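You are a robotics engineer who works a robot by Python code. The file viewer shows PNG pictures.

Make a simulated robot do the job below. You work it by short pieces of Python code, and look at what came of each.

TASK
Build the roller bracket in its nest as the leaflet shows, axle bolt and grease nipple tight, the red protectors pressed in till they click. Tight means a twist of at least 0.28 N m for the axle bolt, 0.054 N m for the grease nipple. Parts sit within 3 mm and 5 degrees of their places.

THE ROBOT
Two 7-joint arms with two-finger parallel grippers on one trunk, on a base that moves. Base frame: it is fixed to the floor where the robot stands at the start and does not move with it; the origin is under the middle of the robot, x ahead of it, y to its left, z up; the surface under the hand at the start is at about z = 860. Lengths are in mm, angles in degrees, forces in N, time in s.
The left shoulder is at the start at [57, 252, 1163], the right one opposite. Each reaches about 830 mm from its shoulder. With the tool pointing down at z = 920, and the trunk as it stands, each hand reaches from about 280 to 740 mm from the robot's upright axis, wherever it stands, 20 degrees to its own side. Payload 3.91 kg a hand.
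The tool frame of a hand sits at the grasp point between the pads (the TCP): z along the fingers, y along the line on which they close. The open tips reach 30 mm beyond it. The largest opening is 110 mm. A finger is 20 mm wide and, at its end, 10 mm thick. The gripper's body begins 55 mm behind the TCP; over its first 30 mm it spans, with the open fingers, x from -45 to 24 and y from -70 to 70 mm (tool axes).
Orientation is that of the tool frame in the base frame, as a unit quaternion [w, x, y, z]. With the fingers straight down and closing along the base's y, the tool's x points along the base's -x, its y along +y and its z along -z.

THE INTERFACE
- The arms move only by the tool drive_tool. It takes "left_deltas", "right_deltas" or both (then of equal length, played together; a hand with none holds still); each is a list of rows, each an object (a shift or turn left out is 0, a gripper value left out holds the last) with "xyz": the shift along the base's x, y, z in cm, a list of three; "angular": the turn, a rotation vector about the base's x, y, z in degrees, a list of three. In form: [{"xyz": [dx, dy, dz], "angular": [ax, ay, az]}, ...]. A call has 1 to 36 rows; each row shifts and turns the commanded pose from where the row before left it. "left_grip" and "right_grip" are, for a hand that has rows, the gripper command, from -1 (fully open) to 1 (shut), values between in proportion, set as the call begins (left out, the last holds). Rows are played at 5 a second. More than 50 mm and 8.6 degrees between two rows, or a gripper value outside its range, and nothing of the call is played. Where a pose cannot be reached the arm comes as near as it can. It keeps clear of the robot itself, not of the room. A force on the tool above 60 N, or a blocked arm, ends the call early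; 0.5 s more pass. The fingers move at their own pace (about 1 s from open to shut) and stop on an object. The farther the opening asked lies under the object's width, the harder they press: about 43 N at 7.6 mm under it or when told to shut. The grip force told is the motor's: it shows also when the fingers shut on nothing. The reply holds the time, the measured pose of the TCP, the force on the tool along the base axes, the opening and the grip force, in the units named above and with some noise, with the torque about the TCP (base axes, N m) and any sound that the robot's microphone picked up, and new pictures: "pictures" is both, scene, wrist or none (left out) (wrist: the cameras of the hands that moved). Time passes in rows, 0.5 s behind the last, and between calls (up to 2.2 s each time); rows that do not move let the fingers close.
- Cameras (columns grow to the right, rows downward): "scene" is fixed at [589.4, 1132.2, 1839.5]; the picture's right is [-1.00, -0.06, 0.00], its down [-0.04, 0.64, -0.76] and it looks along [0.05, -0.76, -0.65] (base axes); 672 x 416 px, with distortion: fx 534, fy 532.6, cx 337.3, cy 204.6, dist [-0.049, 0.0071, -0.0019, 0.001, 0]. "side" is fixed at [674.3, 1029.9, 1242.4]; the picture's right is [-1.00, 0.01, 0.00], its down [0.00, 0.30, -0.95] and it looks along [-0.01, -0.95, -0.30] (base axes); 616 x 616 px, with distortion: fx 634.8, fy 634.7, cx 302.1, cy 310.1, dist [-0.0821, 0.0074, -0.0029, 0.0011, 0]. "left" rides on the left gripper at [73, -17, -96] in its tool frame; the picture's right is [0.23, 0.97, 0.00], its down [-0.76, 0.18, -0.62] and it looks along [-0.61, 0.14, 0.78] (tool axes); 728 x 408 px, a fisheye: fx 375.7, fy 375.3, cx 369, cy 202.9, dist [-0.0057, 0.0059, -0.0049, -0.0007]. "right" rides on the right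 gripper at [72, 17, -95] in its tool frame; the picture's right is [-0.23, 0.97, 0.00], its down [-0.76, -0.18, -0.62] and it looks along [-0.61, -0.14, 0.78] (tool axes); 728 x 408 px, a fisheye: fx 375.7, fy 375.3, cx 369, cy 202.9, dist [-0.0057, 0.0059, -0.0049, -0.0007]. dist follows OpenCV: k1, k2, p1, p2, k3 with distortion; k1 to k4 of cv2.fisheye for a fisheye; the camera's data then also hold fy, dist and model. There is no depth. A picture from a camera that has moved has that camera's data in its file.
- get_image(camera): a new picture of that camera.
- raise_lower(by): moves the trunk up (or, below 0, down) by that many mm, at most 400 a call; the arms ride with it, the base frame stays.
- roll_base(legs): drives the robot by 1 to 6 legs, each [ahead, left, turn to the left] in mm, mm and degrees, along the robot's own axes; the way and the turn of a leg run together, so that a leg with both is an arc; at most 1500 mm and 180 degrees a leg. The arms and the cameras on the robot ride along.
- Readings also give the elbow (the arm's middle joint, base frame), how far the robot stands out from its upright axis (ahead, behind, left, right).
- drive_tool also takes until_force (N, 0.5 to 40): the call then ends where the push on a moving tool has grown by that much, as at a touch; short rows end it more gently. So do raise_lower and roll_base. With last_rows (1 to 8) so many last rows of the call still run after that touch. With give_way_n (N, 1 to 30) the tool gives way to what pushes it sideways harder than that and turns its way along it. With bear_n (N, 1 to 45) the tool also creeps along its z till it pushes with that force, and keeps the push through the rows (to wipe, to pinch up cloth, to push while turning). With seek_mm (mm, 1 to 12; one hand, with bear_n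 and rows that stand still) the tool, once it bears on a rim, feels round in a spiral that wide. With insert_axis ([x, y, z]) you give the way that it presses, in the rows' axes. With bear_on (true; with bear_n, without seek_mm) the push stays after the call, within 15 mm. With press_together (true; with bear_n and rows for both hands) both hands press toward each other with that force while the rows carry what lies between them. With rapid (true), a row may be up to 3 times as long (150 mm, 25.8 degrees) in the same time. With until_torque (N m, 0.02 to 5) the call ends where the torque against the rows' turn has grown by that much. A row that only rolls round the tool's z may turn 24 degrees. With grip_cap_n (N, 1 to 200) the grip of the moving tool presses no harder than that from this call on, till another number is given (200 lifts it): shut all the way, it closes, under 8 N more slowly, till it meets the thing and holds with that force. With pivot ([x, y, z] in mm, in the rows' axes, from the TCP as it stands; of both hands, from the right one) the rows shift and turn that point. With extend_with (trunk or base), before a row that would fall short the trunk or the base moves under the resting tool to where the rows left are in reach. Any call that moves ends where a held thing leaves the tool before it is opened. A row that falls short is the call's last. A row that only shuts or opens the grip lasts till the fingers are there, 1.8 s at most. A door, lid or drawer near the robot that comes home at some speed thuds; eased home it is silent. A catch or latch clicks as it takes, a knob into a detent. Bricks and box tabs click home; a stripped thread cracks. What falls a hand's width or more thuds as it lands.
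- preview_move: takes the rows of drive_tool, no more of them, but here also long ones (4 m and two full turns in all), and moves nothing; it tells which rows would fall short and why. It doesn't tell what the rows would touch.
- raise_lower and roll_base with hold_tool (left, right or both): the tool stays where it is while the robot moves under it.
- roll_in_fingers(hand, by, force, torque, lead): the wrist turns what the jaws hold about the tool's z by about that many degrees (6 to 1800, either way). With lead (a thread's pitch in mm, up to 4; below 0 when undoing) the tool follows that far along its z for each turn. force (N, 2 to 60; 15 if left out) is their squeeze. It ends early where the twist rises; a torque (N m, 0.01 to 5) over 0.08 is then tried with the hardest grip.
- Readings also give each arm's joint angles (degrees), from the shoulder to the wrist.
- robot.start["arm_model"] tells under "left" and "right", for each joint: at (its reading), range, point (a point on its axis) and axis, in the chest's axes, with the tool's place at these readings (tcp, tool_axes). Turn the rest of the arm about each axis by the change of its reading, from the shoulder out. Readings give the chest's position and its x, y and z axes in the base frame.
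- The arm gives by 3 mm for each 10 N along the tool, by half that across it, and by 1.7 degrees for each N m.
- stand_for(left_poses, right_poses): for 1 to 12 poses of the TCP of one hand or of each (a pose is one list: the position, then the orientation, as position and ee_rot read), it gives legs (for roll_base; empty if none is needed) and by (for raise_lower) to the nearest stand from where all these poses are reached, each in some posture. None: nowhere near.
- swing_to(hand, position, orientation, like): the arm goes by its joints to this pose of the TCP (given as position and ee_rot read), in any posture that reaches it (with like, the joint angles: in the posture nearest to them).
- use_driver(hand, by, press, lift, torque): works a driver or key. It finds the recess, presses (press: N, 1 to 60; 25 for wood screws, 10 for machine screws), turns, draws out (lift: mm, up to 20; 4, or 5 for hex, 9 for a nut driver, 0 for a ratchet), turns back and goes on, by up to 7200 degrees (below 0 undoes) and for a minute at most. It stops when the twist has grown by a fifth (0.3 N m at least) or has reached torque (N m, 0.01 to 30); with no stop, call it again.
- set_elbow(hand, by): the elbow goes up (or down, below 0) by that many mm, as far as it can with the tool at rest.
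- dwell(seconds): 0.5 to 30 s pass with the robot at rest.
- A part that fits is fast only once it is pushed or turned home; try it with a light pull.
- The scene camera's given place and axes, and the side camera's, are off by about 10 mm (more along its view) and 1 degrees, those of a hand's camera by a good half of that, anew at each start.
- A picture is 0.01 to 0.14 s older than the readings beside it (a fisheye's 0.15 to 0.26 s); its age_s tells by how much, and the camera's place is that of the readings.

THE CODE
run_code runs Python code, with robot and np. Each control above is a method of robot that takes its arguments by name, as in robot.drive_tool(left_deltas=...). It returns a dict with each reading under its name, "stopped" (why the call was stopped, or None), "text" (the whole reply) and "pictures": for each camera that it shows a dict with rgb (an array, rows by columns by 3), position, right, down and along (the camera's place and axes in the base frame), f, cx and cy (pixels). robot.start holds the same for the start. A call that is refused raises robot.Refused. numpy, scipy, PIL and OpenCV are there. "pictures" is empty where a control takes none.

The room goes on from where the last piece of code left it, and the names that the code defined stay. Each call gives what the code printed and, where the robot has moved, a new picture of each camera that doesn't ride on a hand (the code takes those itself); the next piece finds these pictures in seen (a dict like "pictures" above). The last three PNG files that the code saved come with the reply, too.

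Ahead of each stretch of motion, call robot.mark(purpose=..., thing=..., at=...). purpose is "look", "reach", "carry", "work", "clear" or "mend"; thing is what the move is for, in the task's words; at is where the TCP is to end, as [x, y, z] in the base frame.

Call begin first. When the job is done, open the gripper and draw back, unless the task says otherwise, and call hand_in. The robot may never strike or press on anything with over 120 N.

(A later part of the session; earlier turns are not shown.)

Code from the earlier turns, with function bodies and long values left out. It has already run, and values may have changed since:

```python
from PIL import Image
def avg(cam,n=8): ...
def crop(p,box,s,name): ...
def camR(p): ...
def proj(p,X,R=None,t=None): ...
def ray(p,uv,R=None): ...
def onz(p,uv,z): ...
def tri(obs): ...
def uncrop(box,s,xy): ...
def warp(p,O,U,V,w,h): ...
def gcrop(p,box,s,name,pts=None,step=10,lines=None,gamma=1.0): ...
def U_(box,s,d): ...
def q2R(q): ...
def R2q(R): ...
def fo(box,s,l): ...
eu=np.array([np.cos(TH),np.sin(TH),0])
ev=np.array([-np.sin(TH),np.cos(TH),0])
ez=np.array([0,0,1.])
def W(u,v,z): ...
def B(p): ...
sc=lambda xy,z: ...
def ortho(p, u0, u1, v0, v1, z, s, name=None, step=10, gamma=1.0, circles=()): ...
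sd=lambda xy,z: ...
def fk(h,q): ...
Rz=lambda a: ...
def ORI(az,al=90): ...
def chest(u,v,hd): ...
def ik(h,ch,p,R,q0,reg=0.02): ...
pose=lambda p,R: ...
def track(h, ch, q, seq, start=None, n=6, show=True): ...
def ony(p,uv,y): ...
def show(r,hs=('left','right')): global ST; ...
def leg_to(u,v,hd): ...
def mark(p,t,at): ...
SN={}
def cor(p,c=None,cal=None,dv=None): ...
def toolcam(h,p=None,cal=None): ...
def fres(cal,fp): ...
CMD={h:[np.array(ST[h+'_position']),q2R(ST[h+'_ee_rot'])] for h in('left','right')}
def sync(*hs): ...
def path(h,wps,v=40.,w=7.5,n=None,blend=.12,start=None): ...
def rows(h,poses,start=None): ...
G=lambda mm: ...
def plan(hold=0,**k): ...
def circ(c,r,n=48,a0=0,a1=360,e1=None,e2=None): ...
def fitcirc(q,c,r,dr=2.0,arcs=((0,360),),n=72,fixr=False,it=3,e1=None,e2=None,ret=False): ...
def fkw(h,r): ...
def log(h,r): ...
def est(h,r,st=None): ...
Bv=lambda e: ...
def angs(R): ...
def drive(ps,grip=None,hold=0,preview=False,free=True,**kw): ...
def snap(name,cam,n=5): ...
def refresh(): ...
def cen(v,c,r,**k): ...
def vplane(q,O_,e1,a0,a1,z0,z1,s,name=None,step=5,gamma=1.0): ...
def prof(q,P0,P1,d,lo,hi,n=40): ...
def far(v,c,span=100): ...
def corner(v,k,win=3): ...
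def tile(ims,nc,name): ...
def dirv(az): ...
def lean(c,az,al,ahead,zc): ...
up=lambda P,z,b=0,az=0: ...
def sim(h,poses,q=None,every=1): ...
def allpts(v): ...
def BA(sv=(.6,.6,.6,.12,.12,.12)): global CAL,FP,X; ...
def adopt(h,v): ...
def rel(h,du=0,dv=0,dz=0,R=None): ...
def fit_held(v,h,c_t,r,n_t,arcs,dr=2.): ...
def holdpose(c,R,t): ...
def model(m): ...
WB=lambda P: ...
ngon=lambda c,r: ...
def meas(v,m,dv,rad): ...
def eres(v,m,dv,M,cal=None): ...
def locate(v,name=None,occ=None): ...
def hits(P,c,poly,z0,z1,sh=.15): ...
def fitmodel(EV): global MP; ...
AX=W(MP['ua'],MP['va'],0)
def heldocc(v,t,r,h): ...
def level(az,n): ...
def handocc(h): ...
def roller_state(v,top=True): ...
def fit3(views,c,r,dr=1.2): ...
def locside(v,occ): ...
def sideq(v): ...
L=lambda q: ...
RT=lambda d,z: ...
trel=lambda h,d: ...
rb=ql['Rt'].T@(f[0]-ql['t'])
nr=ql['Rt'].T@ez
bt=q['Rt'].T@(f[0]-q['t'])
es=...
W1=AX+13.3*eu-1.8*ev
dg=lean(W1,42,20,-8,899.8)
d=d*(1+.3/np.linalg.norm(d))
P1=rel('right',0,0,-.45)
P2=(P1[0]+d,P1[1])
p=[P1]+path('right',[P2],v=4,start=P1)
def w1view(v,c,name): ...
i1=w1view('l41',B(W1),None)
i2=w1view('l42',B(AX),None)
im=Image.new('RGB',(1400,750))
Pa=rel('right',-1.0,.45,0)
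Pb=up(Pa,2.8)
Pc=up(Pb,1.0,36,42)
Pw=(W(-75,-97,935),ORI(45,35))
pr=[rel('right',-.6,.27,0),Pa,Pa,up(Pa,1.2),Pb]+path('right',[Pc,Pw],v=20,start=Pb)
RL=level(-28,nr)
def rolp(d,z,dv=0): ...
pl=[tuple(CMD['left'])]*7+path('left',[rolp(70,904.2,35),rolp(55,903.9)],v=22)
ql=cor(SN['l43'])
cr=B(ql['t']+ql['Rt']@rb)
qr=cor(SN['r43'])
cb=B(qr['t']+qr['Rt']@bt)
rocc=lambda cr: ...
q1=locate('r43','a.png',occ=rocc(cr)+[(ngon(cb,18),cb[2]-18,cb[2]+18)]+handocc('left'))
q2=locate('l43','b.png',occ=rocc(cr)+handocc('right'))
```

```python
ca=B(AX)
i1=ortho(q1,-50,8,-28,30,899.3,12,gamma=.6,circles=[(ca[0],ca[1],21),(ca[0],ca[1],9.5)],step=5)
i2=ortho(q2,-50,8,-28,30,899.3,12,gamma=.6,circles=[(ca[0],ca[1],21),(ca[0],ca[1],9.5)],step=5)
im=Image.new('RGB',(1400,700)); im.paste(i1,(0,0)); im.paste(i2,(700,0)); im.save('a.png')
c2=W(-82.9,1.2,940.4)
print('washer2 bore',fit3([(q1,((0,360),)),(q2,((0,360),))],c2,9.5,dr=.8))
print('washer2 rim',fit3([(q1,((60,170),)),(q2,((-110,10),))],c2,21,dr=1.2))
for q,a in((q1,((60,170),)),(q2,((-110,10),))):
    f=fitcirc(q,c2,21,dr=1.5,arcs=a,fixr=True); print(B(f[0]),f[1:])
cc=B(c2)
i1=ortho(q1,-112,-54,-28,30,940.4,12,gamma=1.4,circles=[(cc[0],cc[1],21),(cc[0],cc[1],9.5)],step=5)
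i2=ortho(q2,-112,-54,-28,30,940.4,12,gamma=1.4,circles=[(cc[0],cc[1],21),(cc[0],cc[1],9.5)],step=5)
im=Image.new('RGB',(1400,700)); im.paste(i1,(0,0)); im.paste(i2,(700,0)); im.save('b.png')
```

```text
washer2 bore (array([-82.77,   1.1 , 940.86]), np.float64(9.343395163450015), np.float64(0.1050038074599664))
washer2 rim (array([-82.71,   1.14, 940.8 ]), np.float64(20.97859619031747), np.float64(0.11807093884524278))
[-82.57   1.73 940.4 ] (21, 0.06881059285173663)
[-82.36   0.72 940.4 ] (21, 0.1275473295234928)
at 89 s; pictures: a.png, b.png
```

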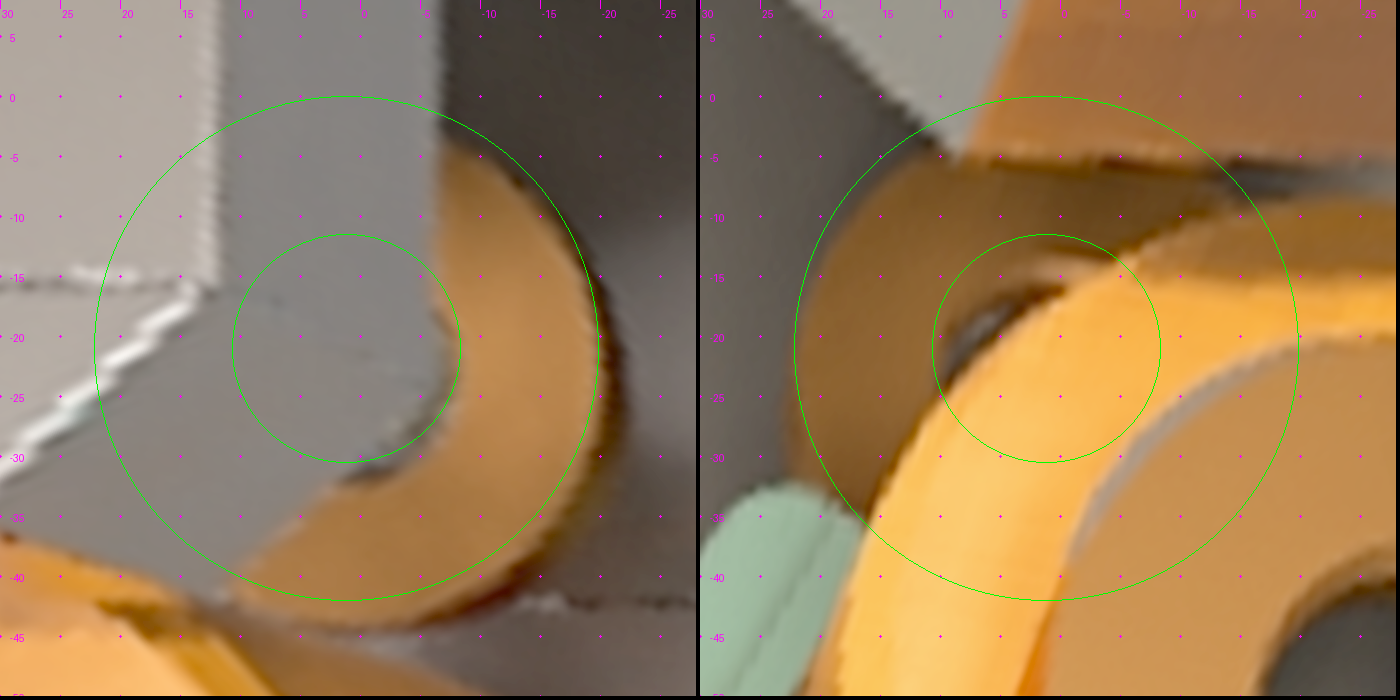

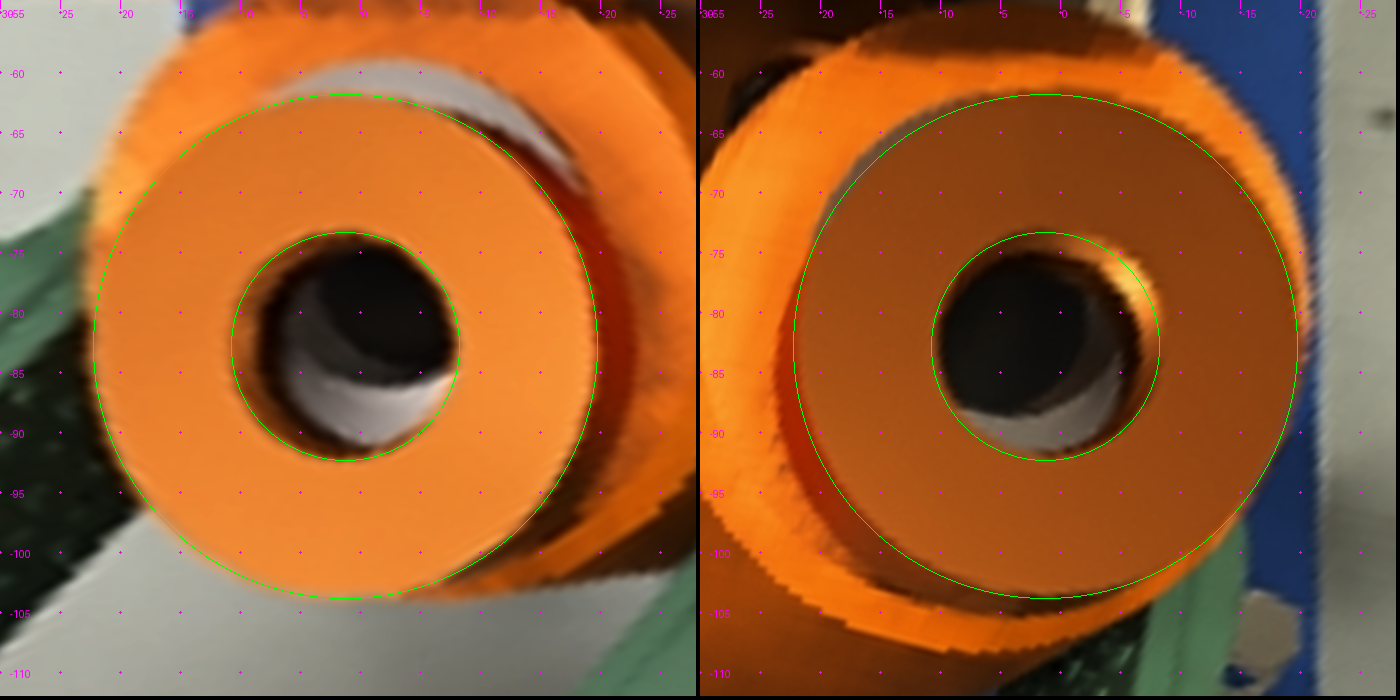

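```python
adopt('left','l43'); adopt('right','r43')
w2t=q2['Rt'].T@(W(-82.74,1.12,940.8)-q2['t'])
def look(k,cw=None):
    global q1,q2,cr
    snap('r%d'%k,'right'); snap('l%d'%k,'left'); snap('s%d'%k,'side')
    ql=cor(SN['l%d'%k]); cr=B(ql['t']+ql['Rt']@rb); qr=cor(SN['r%d'%k]); cb=B(qr['t']+qr['Rt']@bt)
    q1=locate('r%d'%k,None,occ=rocc(cr)+[(ngon(cb,18),cb[2]-18,cb[2]+18)]+handocc('left'))
    q2=locate('l%d'%k,None,occ=rocc(cr)+handocc('right'))
    cr=B(q2['t']+q2['Rt']@rb); c2=q2['t']+q2['Rt']@w2t
    print('roller',cr,'d',B(AX)[0]-cr[0],np.degrees(Bv(q2['Rt']@nr))[:2],'w2 pred',B(c2))
    ca=B(AX); cc=B(c2)
    i1=ortho(q1,-50,8,-28,30,899.3,12,gamma=.6,circles=[(ca[0],ca[1],21),(ca[0],ca[1],9.5)],step=5)
    i2=ortho(q1,cc[0]-29,cc[0]+29,-28,30,cc[2],12,gamma=1.2,circles=[(cc[0],cc[1],21),(cc[0],cc[1],9.5)],step=5)
    im=Image.new('RGB',(1400,700)); im.paste(i1,(0,0)); im.paste(i2,(700,0)); im.save('a.png')
    im=Image.new('RGB',(1456,408+480)); im.paste(Image.fromarray(SN['l%d'%k]['rgb']),(0,0)); im.paste(Image.fromarray(SN['r%d'%k]['rgb']),(728,0))
    im.paste(vplane(sideq('s%d'%k),AX,-es,-45,45,885,915,16,gamma=.55),(0,408)); im.save('b.png')
    return c2
r=drive({'left':path('left',[rolp(42,903.6)],v=5)},hold=3,free=False)
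c2=look(44)
print('washer2 bore',fit3([(q1,((0,360),)),(q2,((0,360),))],c2,9.35,dr=.8))
```

```text
t 91.1 stopped: None
  left [-81.69  11.1  923.2 ] az -27.89 al 21.21 roll 0.05 F [-0.31 -0.64  0.  ] M [0.06 0.02 0.  ] gap 55.9 16.5 q [ 102.   32. -110.  123.   -8.  -64.  -82.]
  > left_mean force: [0.19, -0.12, -0.26]
  > right_mean force: [-0.14, 0.05, 0.08]
  > left joints allow a turn about the tool's z of: [130.0, -270.0]
  est [-82.    10.67 923.91] [-27.98  21.06   0.11] est-cmd [ 0.92 -1.15  1.93] [-0.13 -0.04  0.02]
r44 dv [-0.11 -0.63  0.68] [ 0.01  0.01 -0.  ] n 117 med 0.23 tcp [-75.28 -96.95 935.01] [44.85 34.83  0.08]
l44 dv [-0.09  1.22 -0.91] [0.04 0.02 0.06] n 110 med 0.2 tcp [-82.09  11.89 923.  ] [-27.91  21.1    0.03]
roller [-62.16   1.24 904.66] d 41.13246078399008 [-0.08  0.02] w2 pred [-68.84   0.61 941.94]
washer2 bore (array([-68.87,   0.61, 941.99]), np.float64(9.346795843445335), np.float64(0.12598191522504987))
at 91 s; pictures: scene, side, a.png, b.png
```

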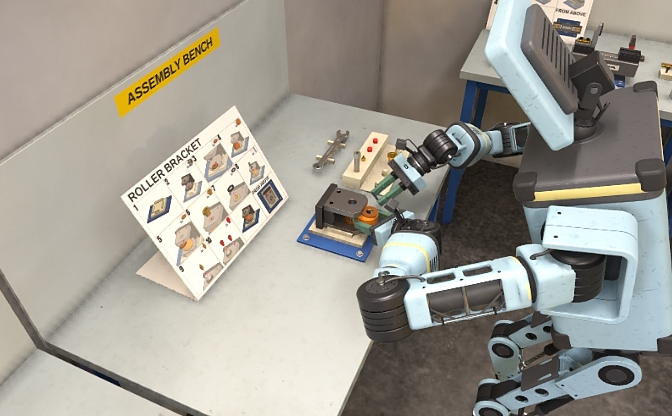

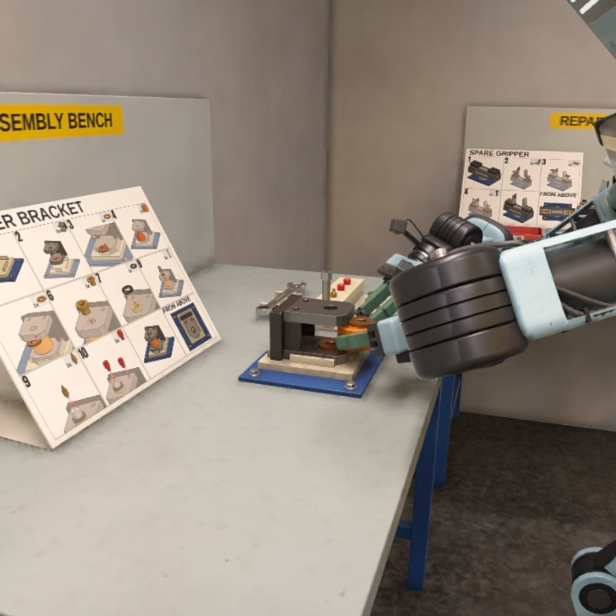

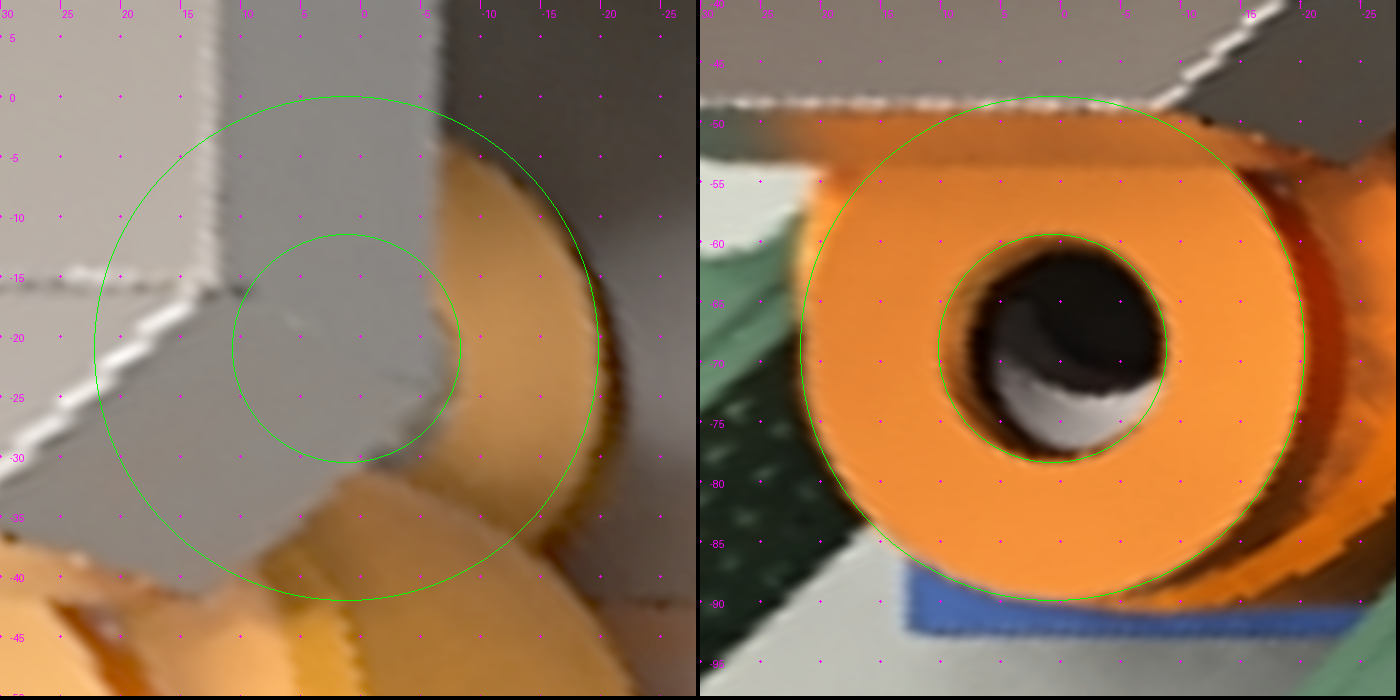

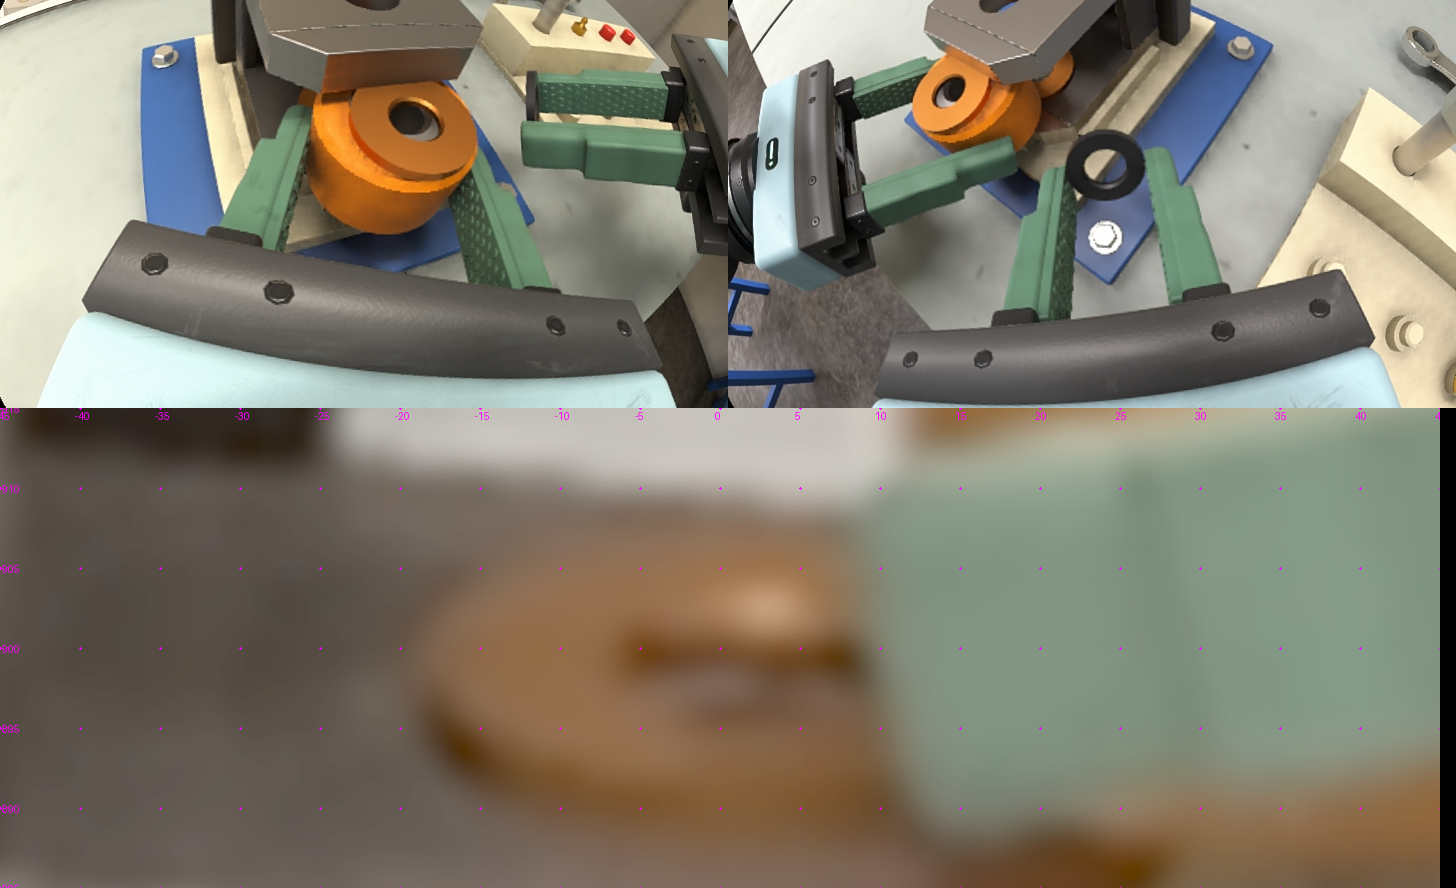

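```python
adopt('left','l44')
def w1m(k):
    # shift of washer 1 against picture 43, from the right camera and the side camera
    f=fitcirc(cor(SN['r%d'%k]),W(-22.3,1.2,899.3),21,dr=2.5,arcs=((-60,-28),),n=360,fixr=True,it=1,ret=True)[3]
    P=np.array([B(p) for p in f]); u=np.median(P[:,0]-np.sqrt(21**2-(P[:,1]-1.2)**2))
    a=warp(sideq('s%d'%k),AX*[1,1,0]+es*30+ez*901,-es*20,-ez*4,200,20).astype(float); g=(a[...,0]-a[...,2]).mean(0)
    h=(g[:20].mean()+g[-20:].mean())/2; x=-30+np.argmax(g>h)/10
    return round(u-B(AX)[0],2),x
print(w1m(43),w1m(44))
r=drive({'left':[rel('left',0,0,-.7),rel('left',.3,0,-1.3),rel('left',.9,0,-1.3)]},hold=3,free=False)
c2=look(45); print(w1m(45))
```

```text
(np.float64(-2.14), np.float64(-17.8)) (np.float64(-2.14), np.float64(-17.7))
t 92.4 stopped: None
  left [-81.56  10.72 921.5 ] az -27.89 al 21.21 roll 0.05 F [ 0.25 -0.12  0.4 ] M [ 0.03  0.04 -0.03] gap 55.9 17.1 q [ 101.   32. -110.  122.   -8.  -64.  -82.]
  > left_mean force: [-0.13, 0.18, 0.02]
  > right_mean force: [0.16, 0.11, -0.52]
  > left joints allow a turn about the tool's z of: [130.0, -270.0]
  est [-81.19  11.43 921.64] [-27.88  21.14  -0.02] est-cmd [-0.01 -0.46 -0.06] [ 0.07 -0.01  0.03]
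r45 dv [-0.13 -0.6   0.64] [ 0.    0.01 -0.01] n 136 med 0.22 tcp [-75.29 -96.92 934.99] [44.84 34.83  0.08]
l45 dv [-0.42  0.24 -0.16] [0.01 0.01 0.02] n 128 med 0.19 tcp [-81.62  11.66 921.48] [-27.9   21.14  -0.01]
roller [-61.69   1.04 903.13] d 40.66415574271301 [-0.07 -0.03] w2 pred [-68.36   0.37 940.4 ]
(np.float64(-2.1), np.float64(-17.8))
at 92 s; pictures: scene, side, a.png, b.png
```

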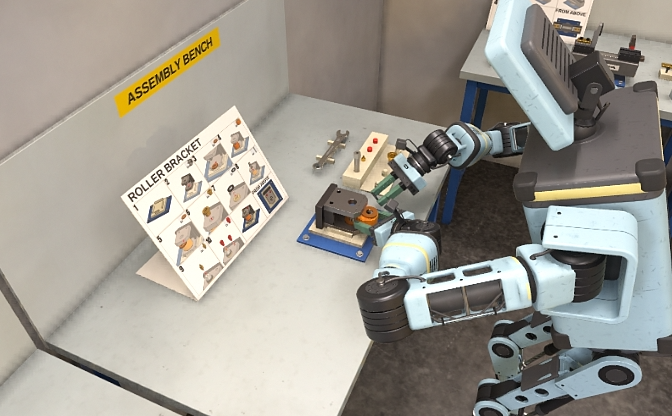

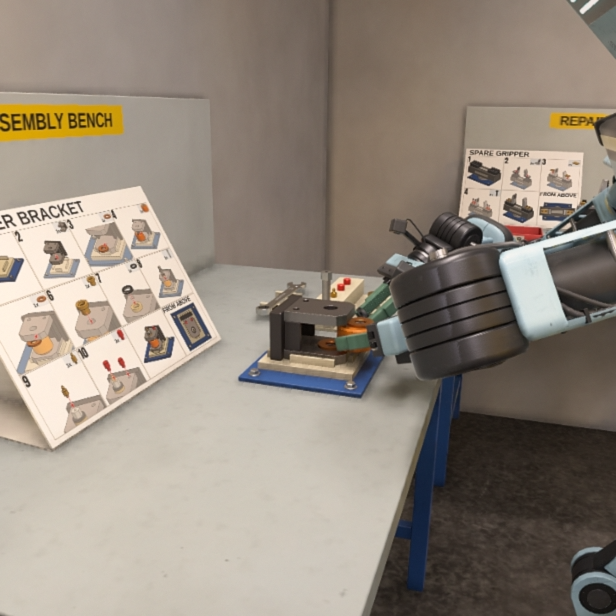

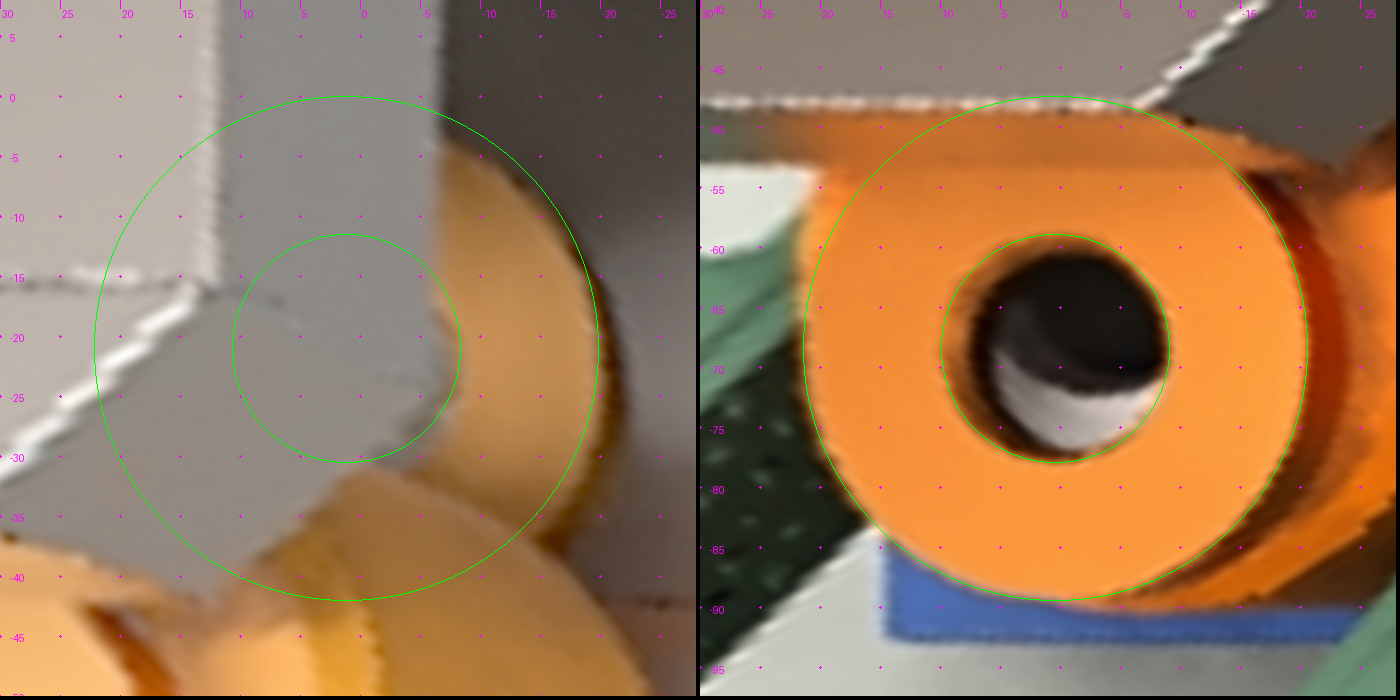

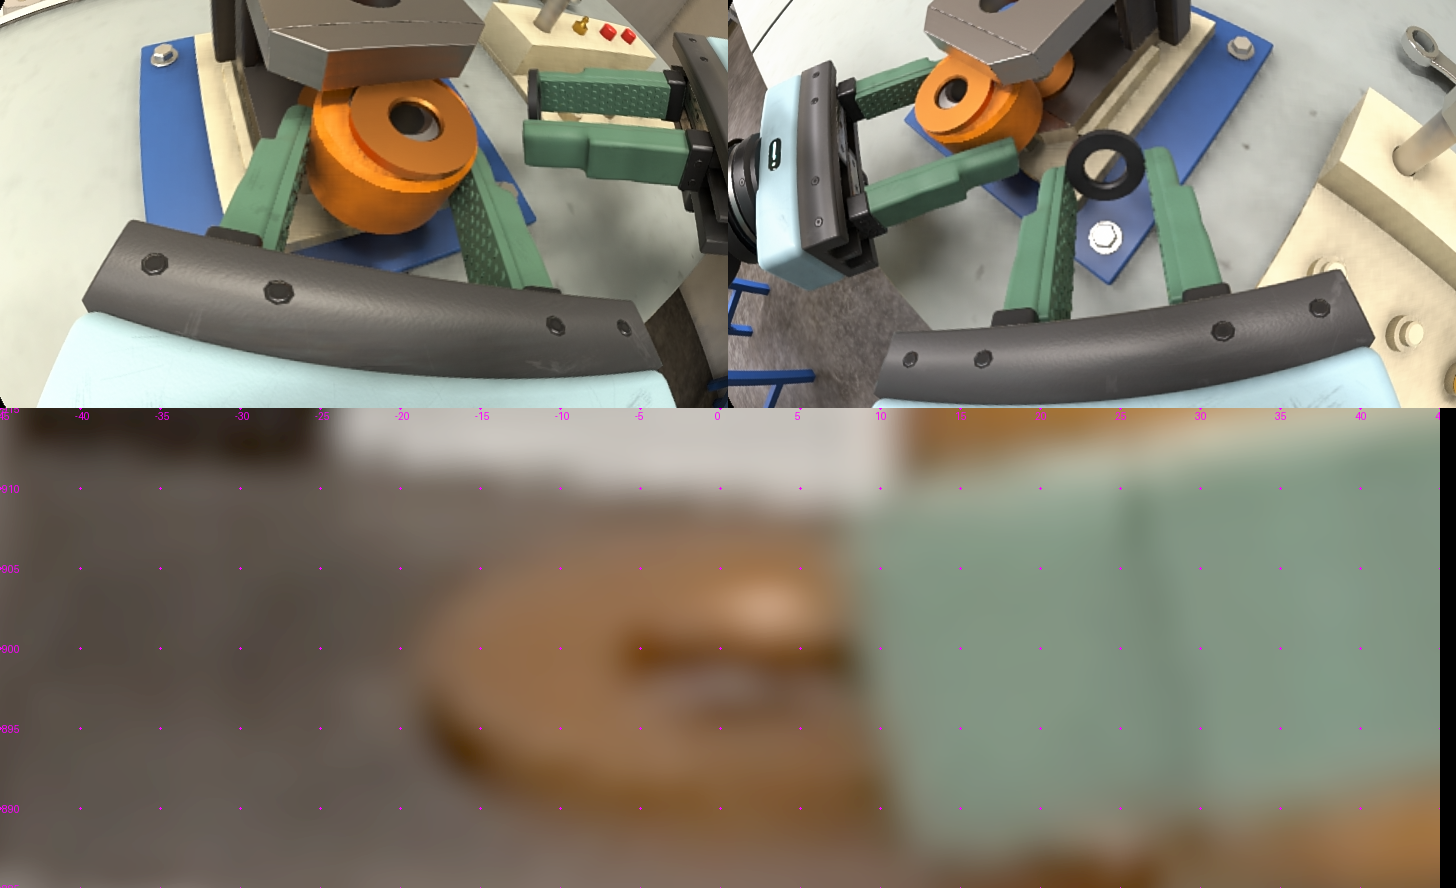

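```python
adopt('left','l45')
r=drive({'left':[rel('left',1.0,0,-.1),rel('left',2.1,0,-.1)]},hold=3,free=False)
c2=look(46); print(w1m(46))
```

```text
t 93.5 stopped: None
  left [-79.55  11.94 921.6 ] az -27.89 al 21.21 roll 0.05 F [-0.22 -0.29  0.7 ] M [0.04 0.04 0.03] gap 55.9 16.7 q [ 101.   32. -110.  122.   -8.  -63.  -82.]
  > left_mean force: [-0.15, -0.11, -0.15]
  > right_mean force: [0.14, -0.3, -0.09]
  > left joints allow a turn about the tool's z of: [130.0, -270.0]
  est [-78.9   12.07 922.1 ] [-27.85  21.1   -0.  ] est-cmd [0.62 0.4  0.72] [-0.03 -0.02  0.05]
r46 dv [-0.12 -0.56  0.6 ] [ 0.01  0.   -0.  ] n 118 med 0.2 tcp [-75.28 -96.88 934.95] [44.85 34.82  0.08]
l46 dv [-0.37  0.27 -0.27] [0.03 0.01 0.03] n 111 med 0.19 tcp [-79.27  12.33 921.83] [-27.86  21.12   0.02]
roller [-59.33   1.71 903.48] d 38.30659850574747 [-0.07 -0.  ] w2 pred [-66.01   1.06 940.76]
(np.float64(0.18), np.float64(-19.8))
at 94 s; pictures: scene, side, a.png, b.png
```

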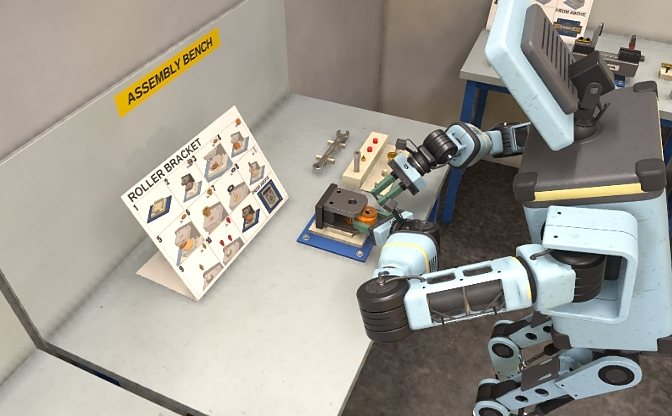

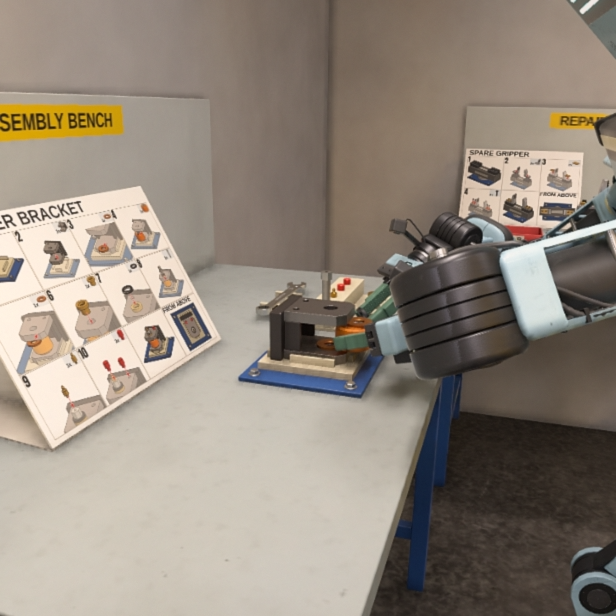

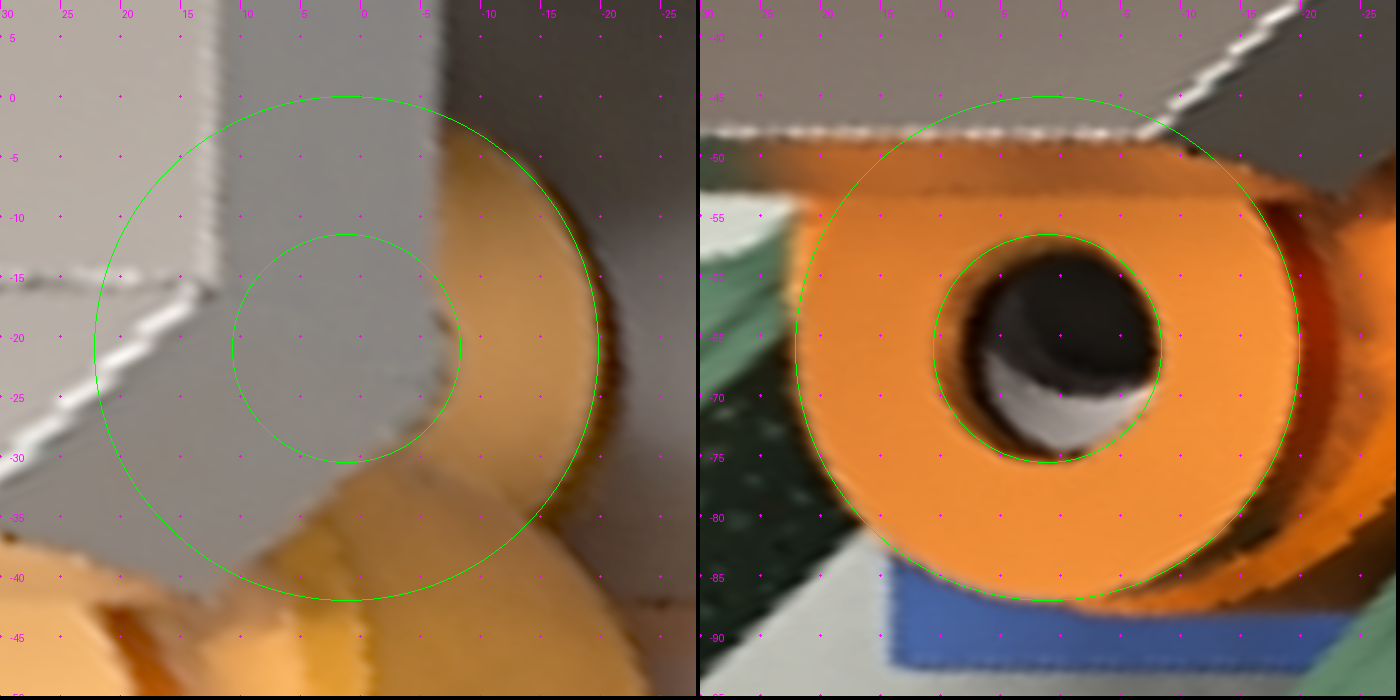

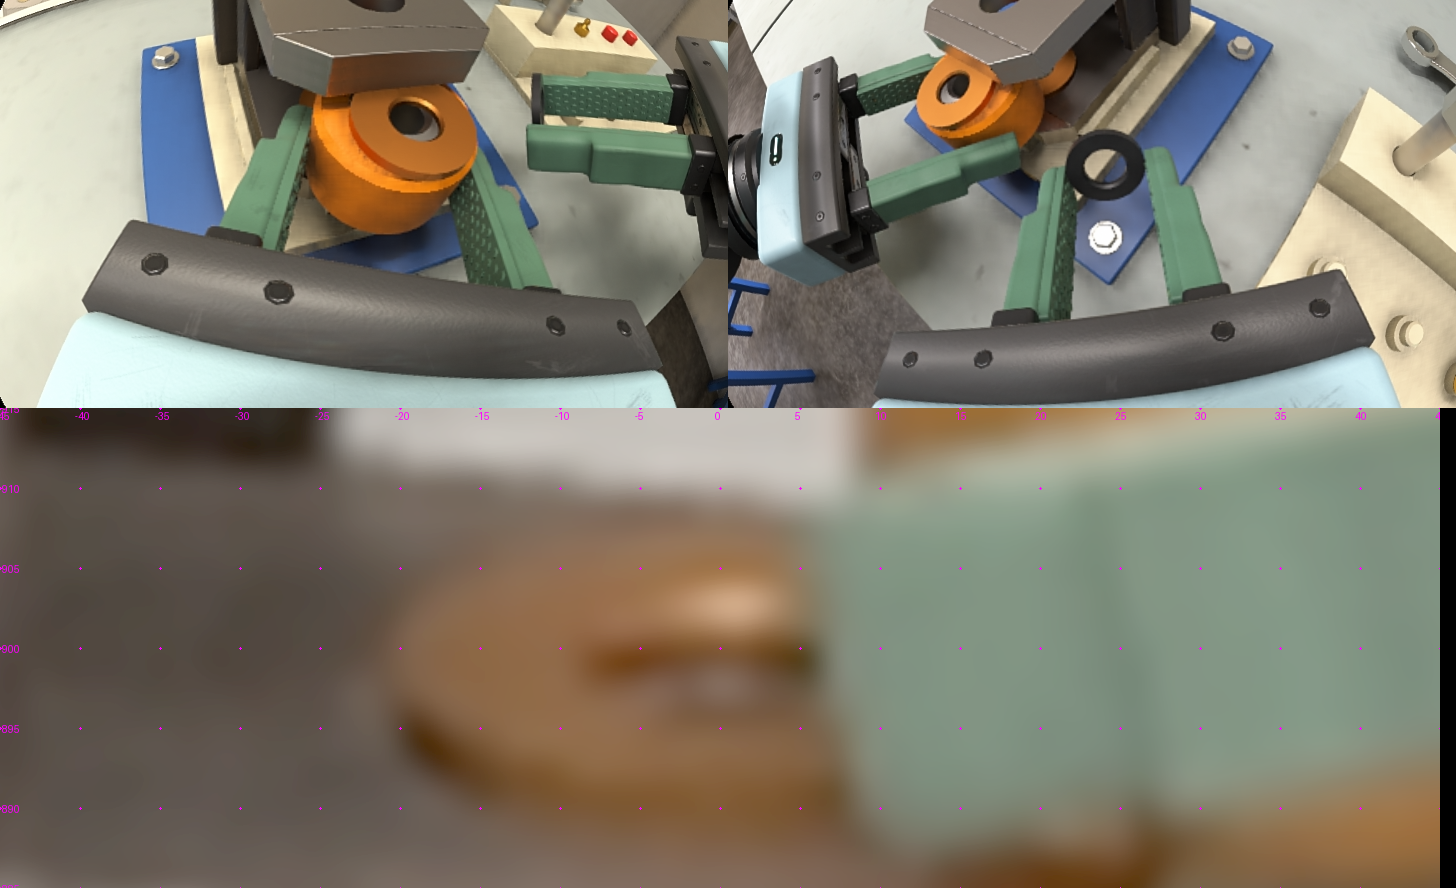

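```python
adopt('left','l46')
r=drive({'left':[rel('left',-.3,0,.8),rel('left',-.3,-.2,1.45),rel('left',-.3,-.2,1.45),rel('left',.5,-.3,1.45)]},hold=3,free=False)
c2=look(47); print(w1m(47))
```

```text
t 95.0 stopped: None
  left [-77.04  10.8  922.3 ] az -27.89 al 21.21 roll 0.05 F [-0.41 -0.35 -0.9 ] M [ 0.02  0.08 -0.04] gap 55.9 16.8 q [ 102.   32. -110.  122.   -8.  -63.  -82.]
  > left_mean force: [0.11, -0.2, -0.71]
  > right_mean force: [-0.04, -0.06, -0.43]
  > left joints allow a turn about the tool's z of: [130.0, -270.0]
  est [-77.95  11.41 923.13] [-27.86  21.19   0.02] est-cmd [ 0.81 -0.62 -0.14] [ 0.05  0.05 -0.  ]
r47 dv [-0.09 -0.63  0.67] [0.01 0.01 0.  ] n 121 med 0.22 tcp [-75.26 -96.96 935.  ] [44.85 34.82  0.08]
l47 dv [-0.61  0.18 -0.17] [0.01 0.   0.01] n 118 med 0.19 tcp [-78.56  11.58 922.97] [-27.85  21.18   0.04]
roller [-58.65   0.96 904.6 ] d 37.61755952911811 [-0.01 -0.01] w2 pred [-65.28   0.31 941.88]
(np.float64(0.2), np.float64(-19.8))
at 95 s; pictures: scene, side, a.png, b.png
```

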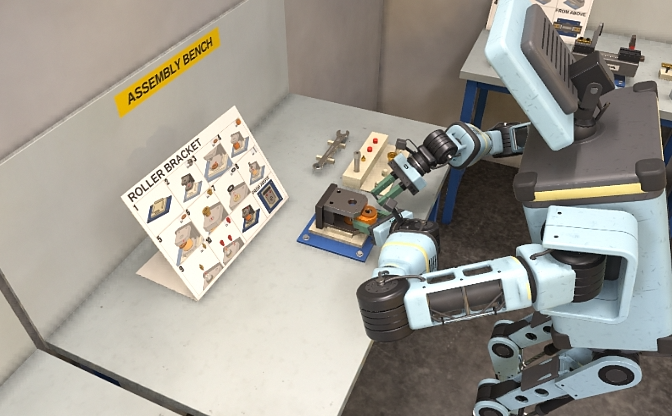

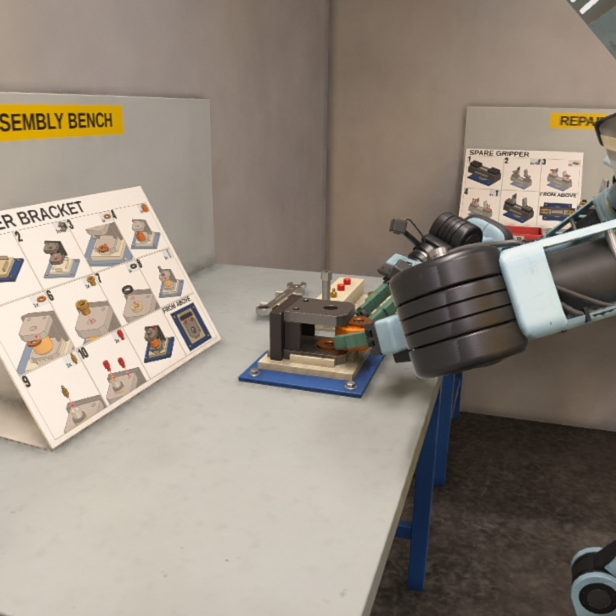

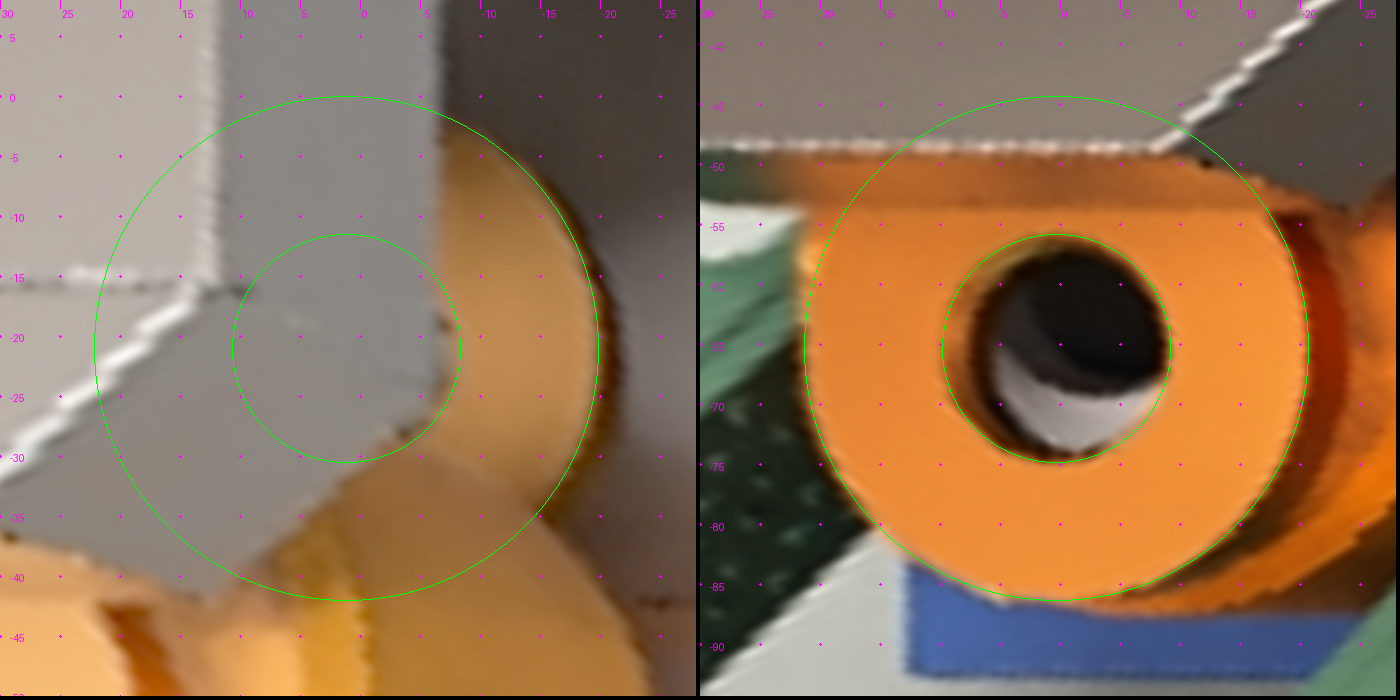

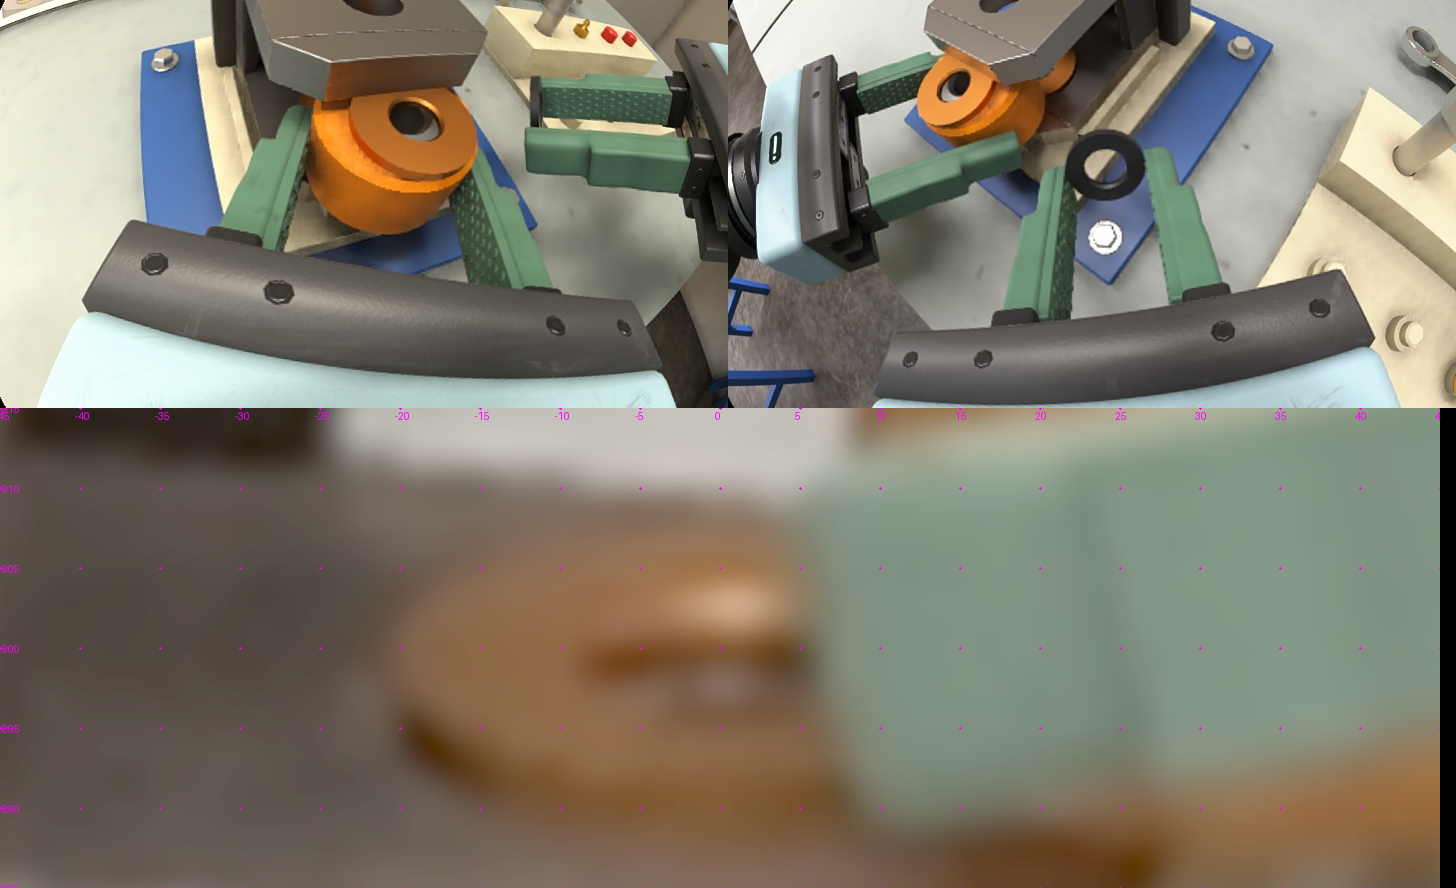

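```python
adopt('left','l47')
r=drive({'left':path('left',[rel('left',9,0,-.05)],v=3)},hold=3,free=False)
c2=look(48); print(w1m(48))
```

```text
t 96.7 stopped: None
  left [-69.31  10.18 923.3 ] az -27.89 al 21.21 roll 0.05 F [-0.13  0.06 -0.2 ] M [0.03 0.07 0.01] gap 55.9 16.6 q [ 102.   32. -110.  120.   -8.  -62.  -82.]
  > left_mean force: [-0.13, -0.3, -0.01]
  > right_mean force: [0.3, -0.19, -0.43]
  > left joints allow a turn about the tool's z of: [130.0, -270.0]
  est [-69.19  10.84 922.97] [-27.9   21.08   0.01] est-cmd [ 0.37 -0.75  0.05] [-0.05 -0.09 -0.04]
r48 dv [-0.11 -0.62  0.63] [0.   0.01 0.  ] n 115 med 0.21 tcp [-75.27 -96.94 934.98] [44.85 34.82  0.08]
l48 dv [-0.58  0.57 -0.51] [0.04 0.03 0.03] n 132 med 0.19 tcp [-69.76  11.4  922.46] [-27.89  21.07   0.06]
roller [-49.83   0.75 904.13] d 28.801482141783207 [-0.09  0.06] w2 pred [-56.52   0.15 941.41]
(np.float64(0.24), np.float64(-19.9))
at 97 s; pictures: scene, side, a.png, b.png
```

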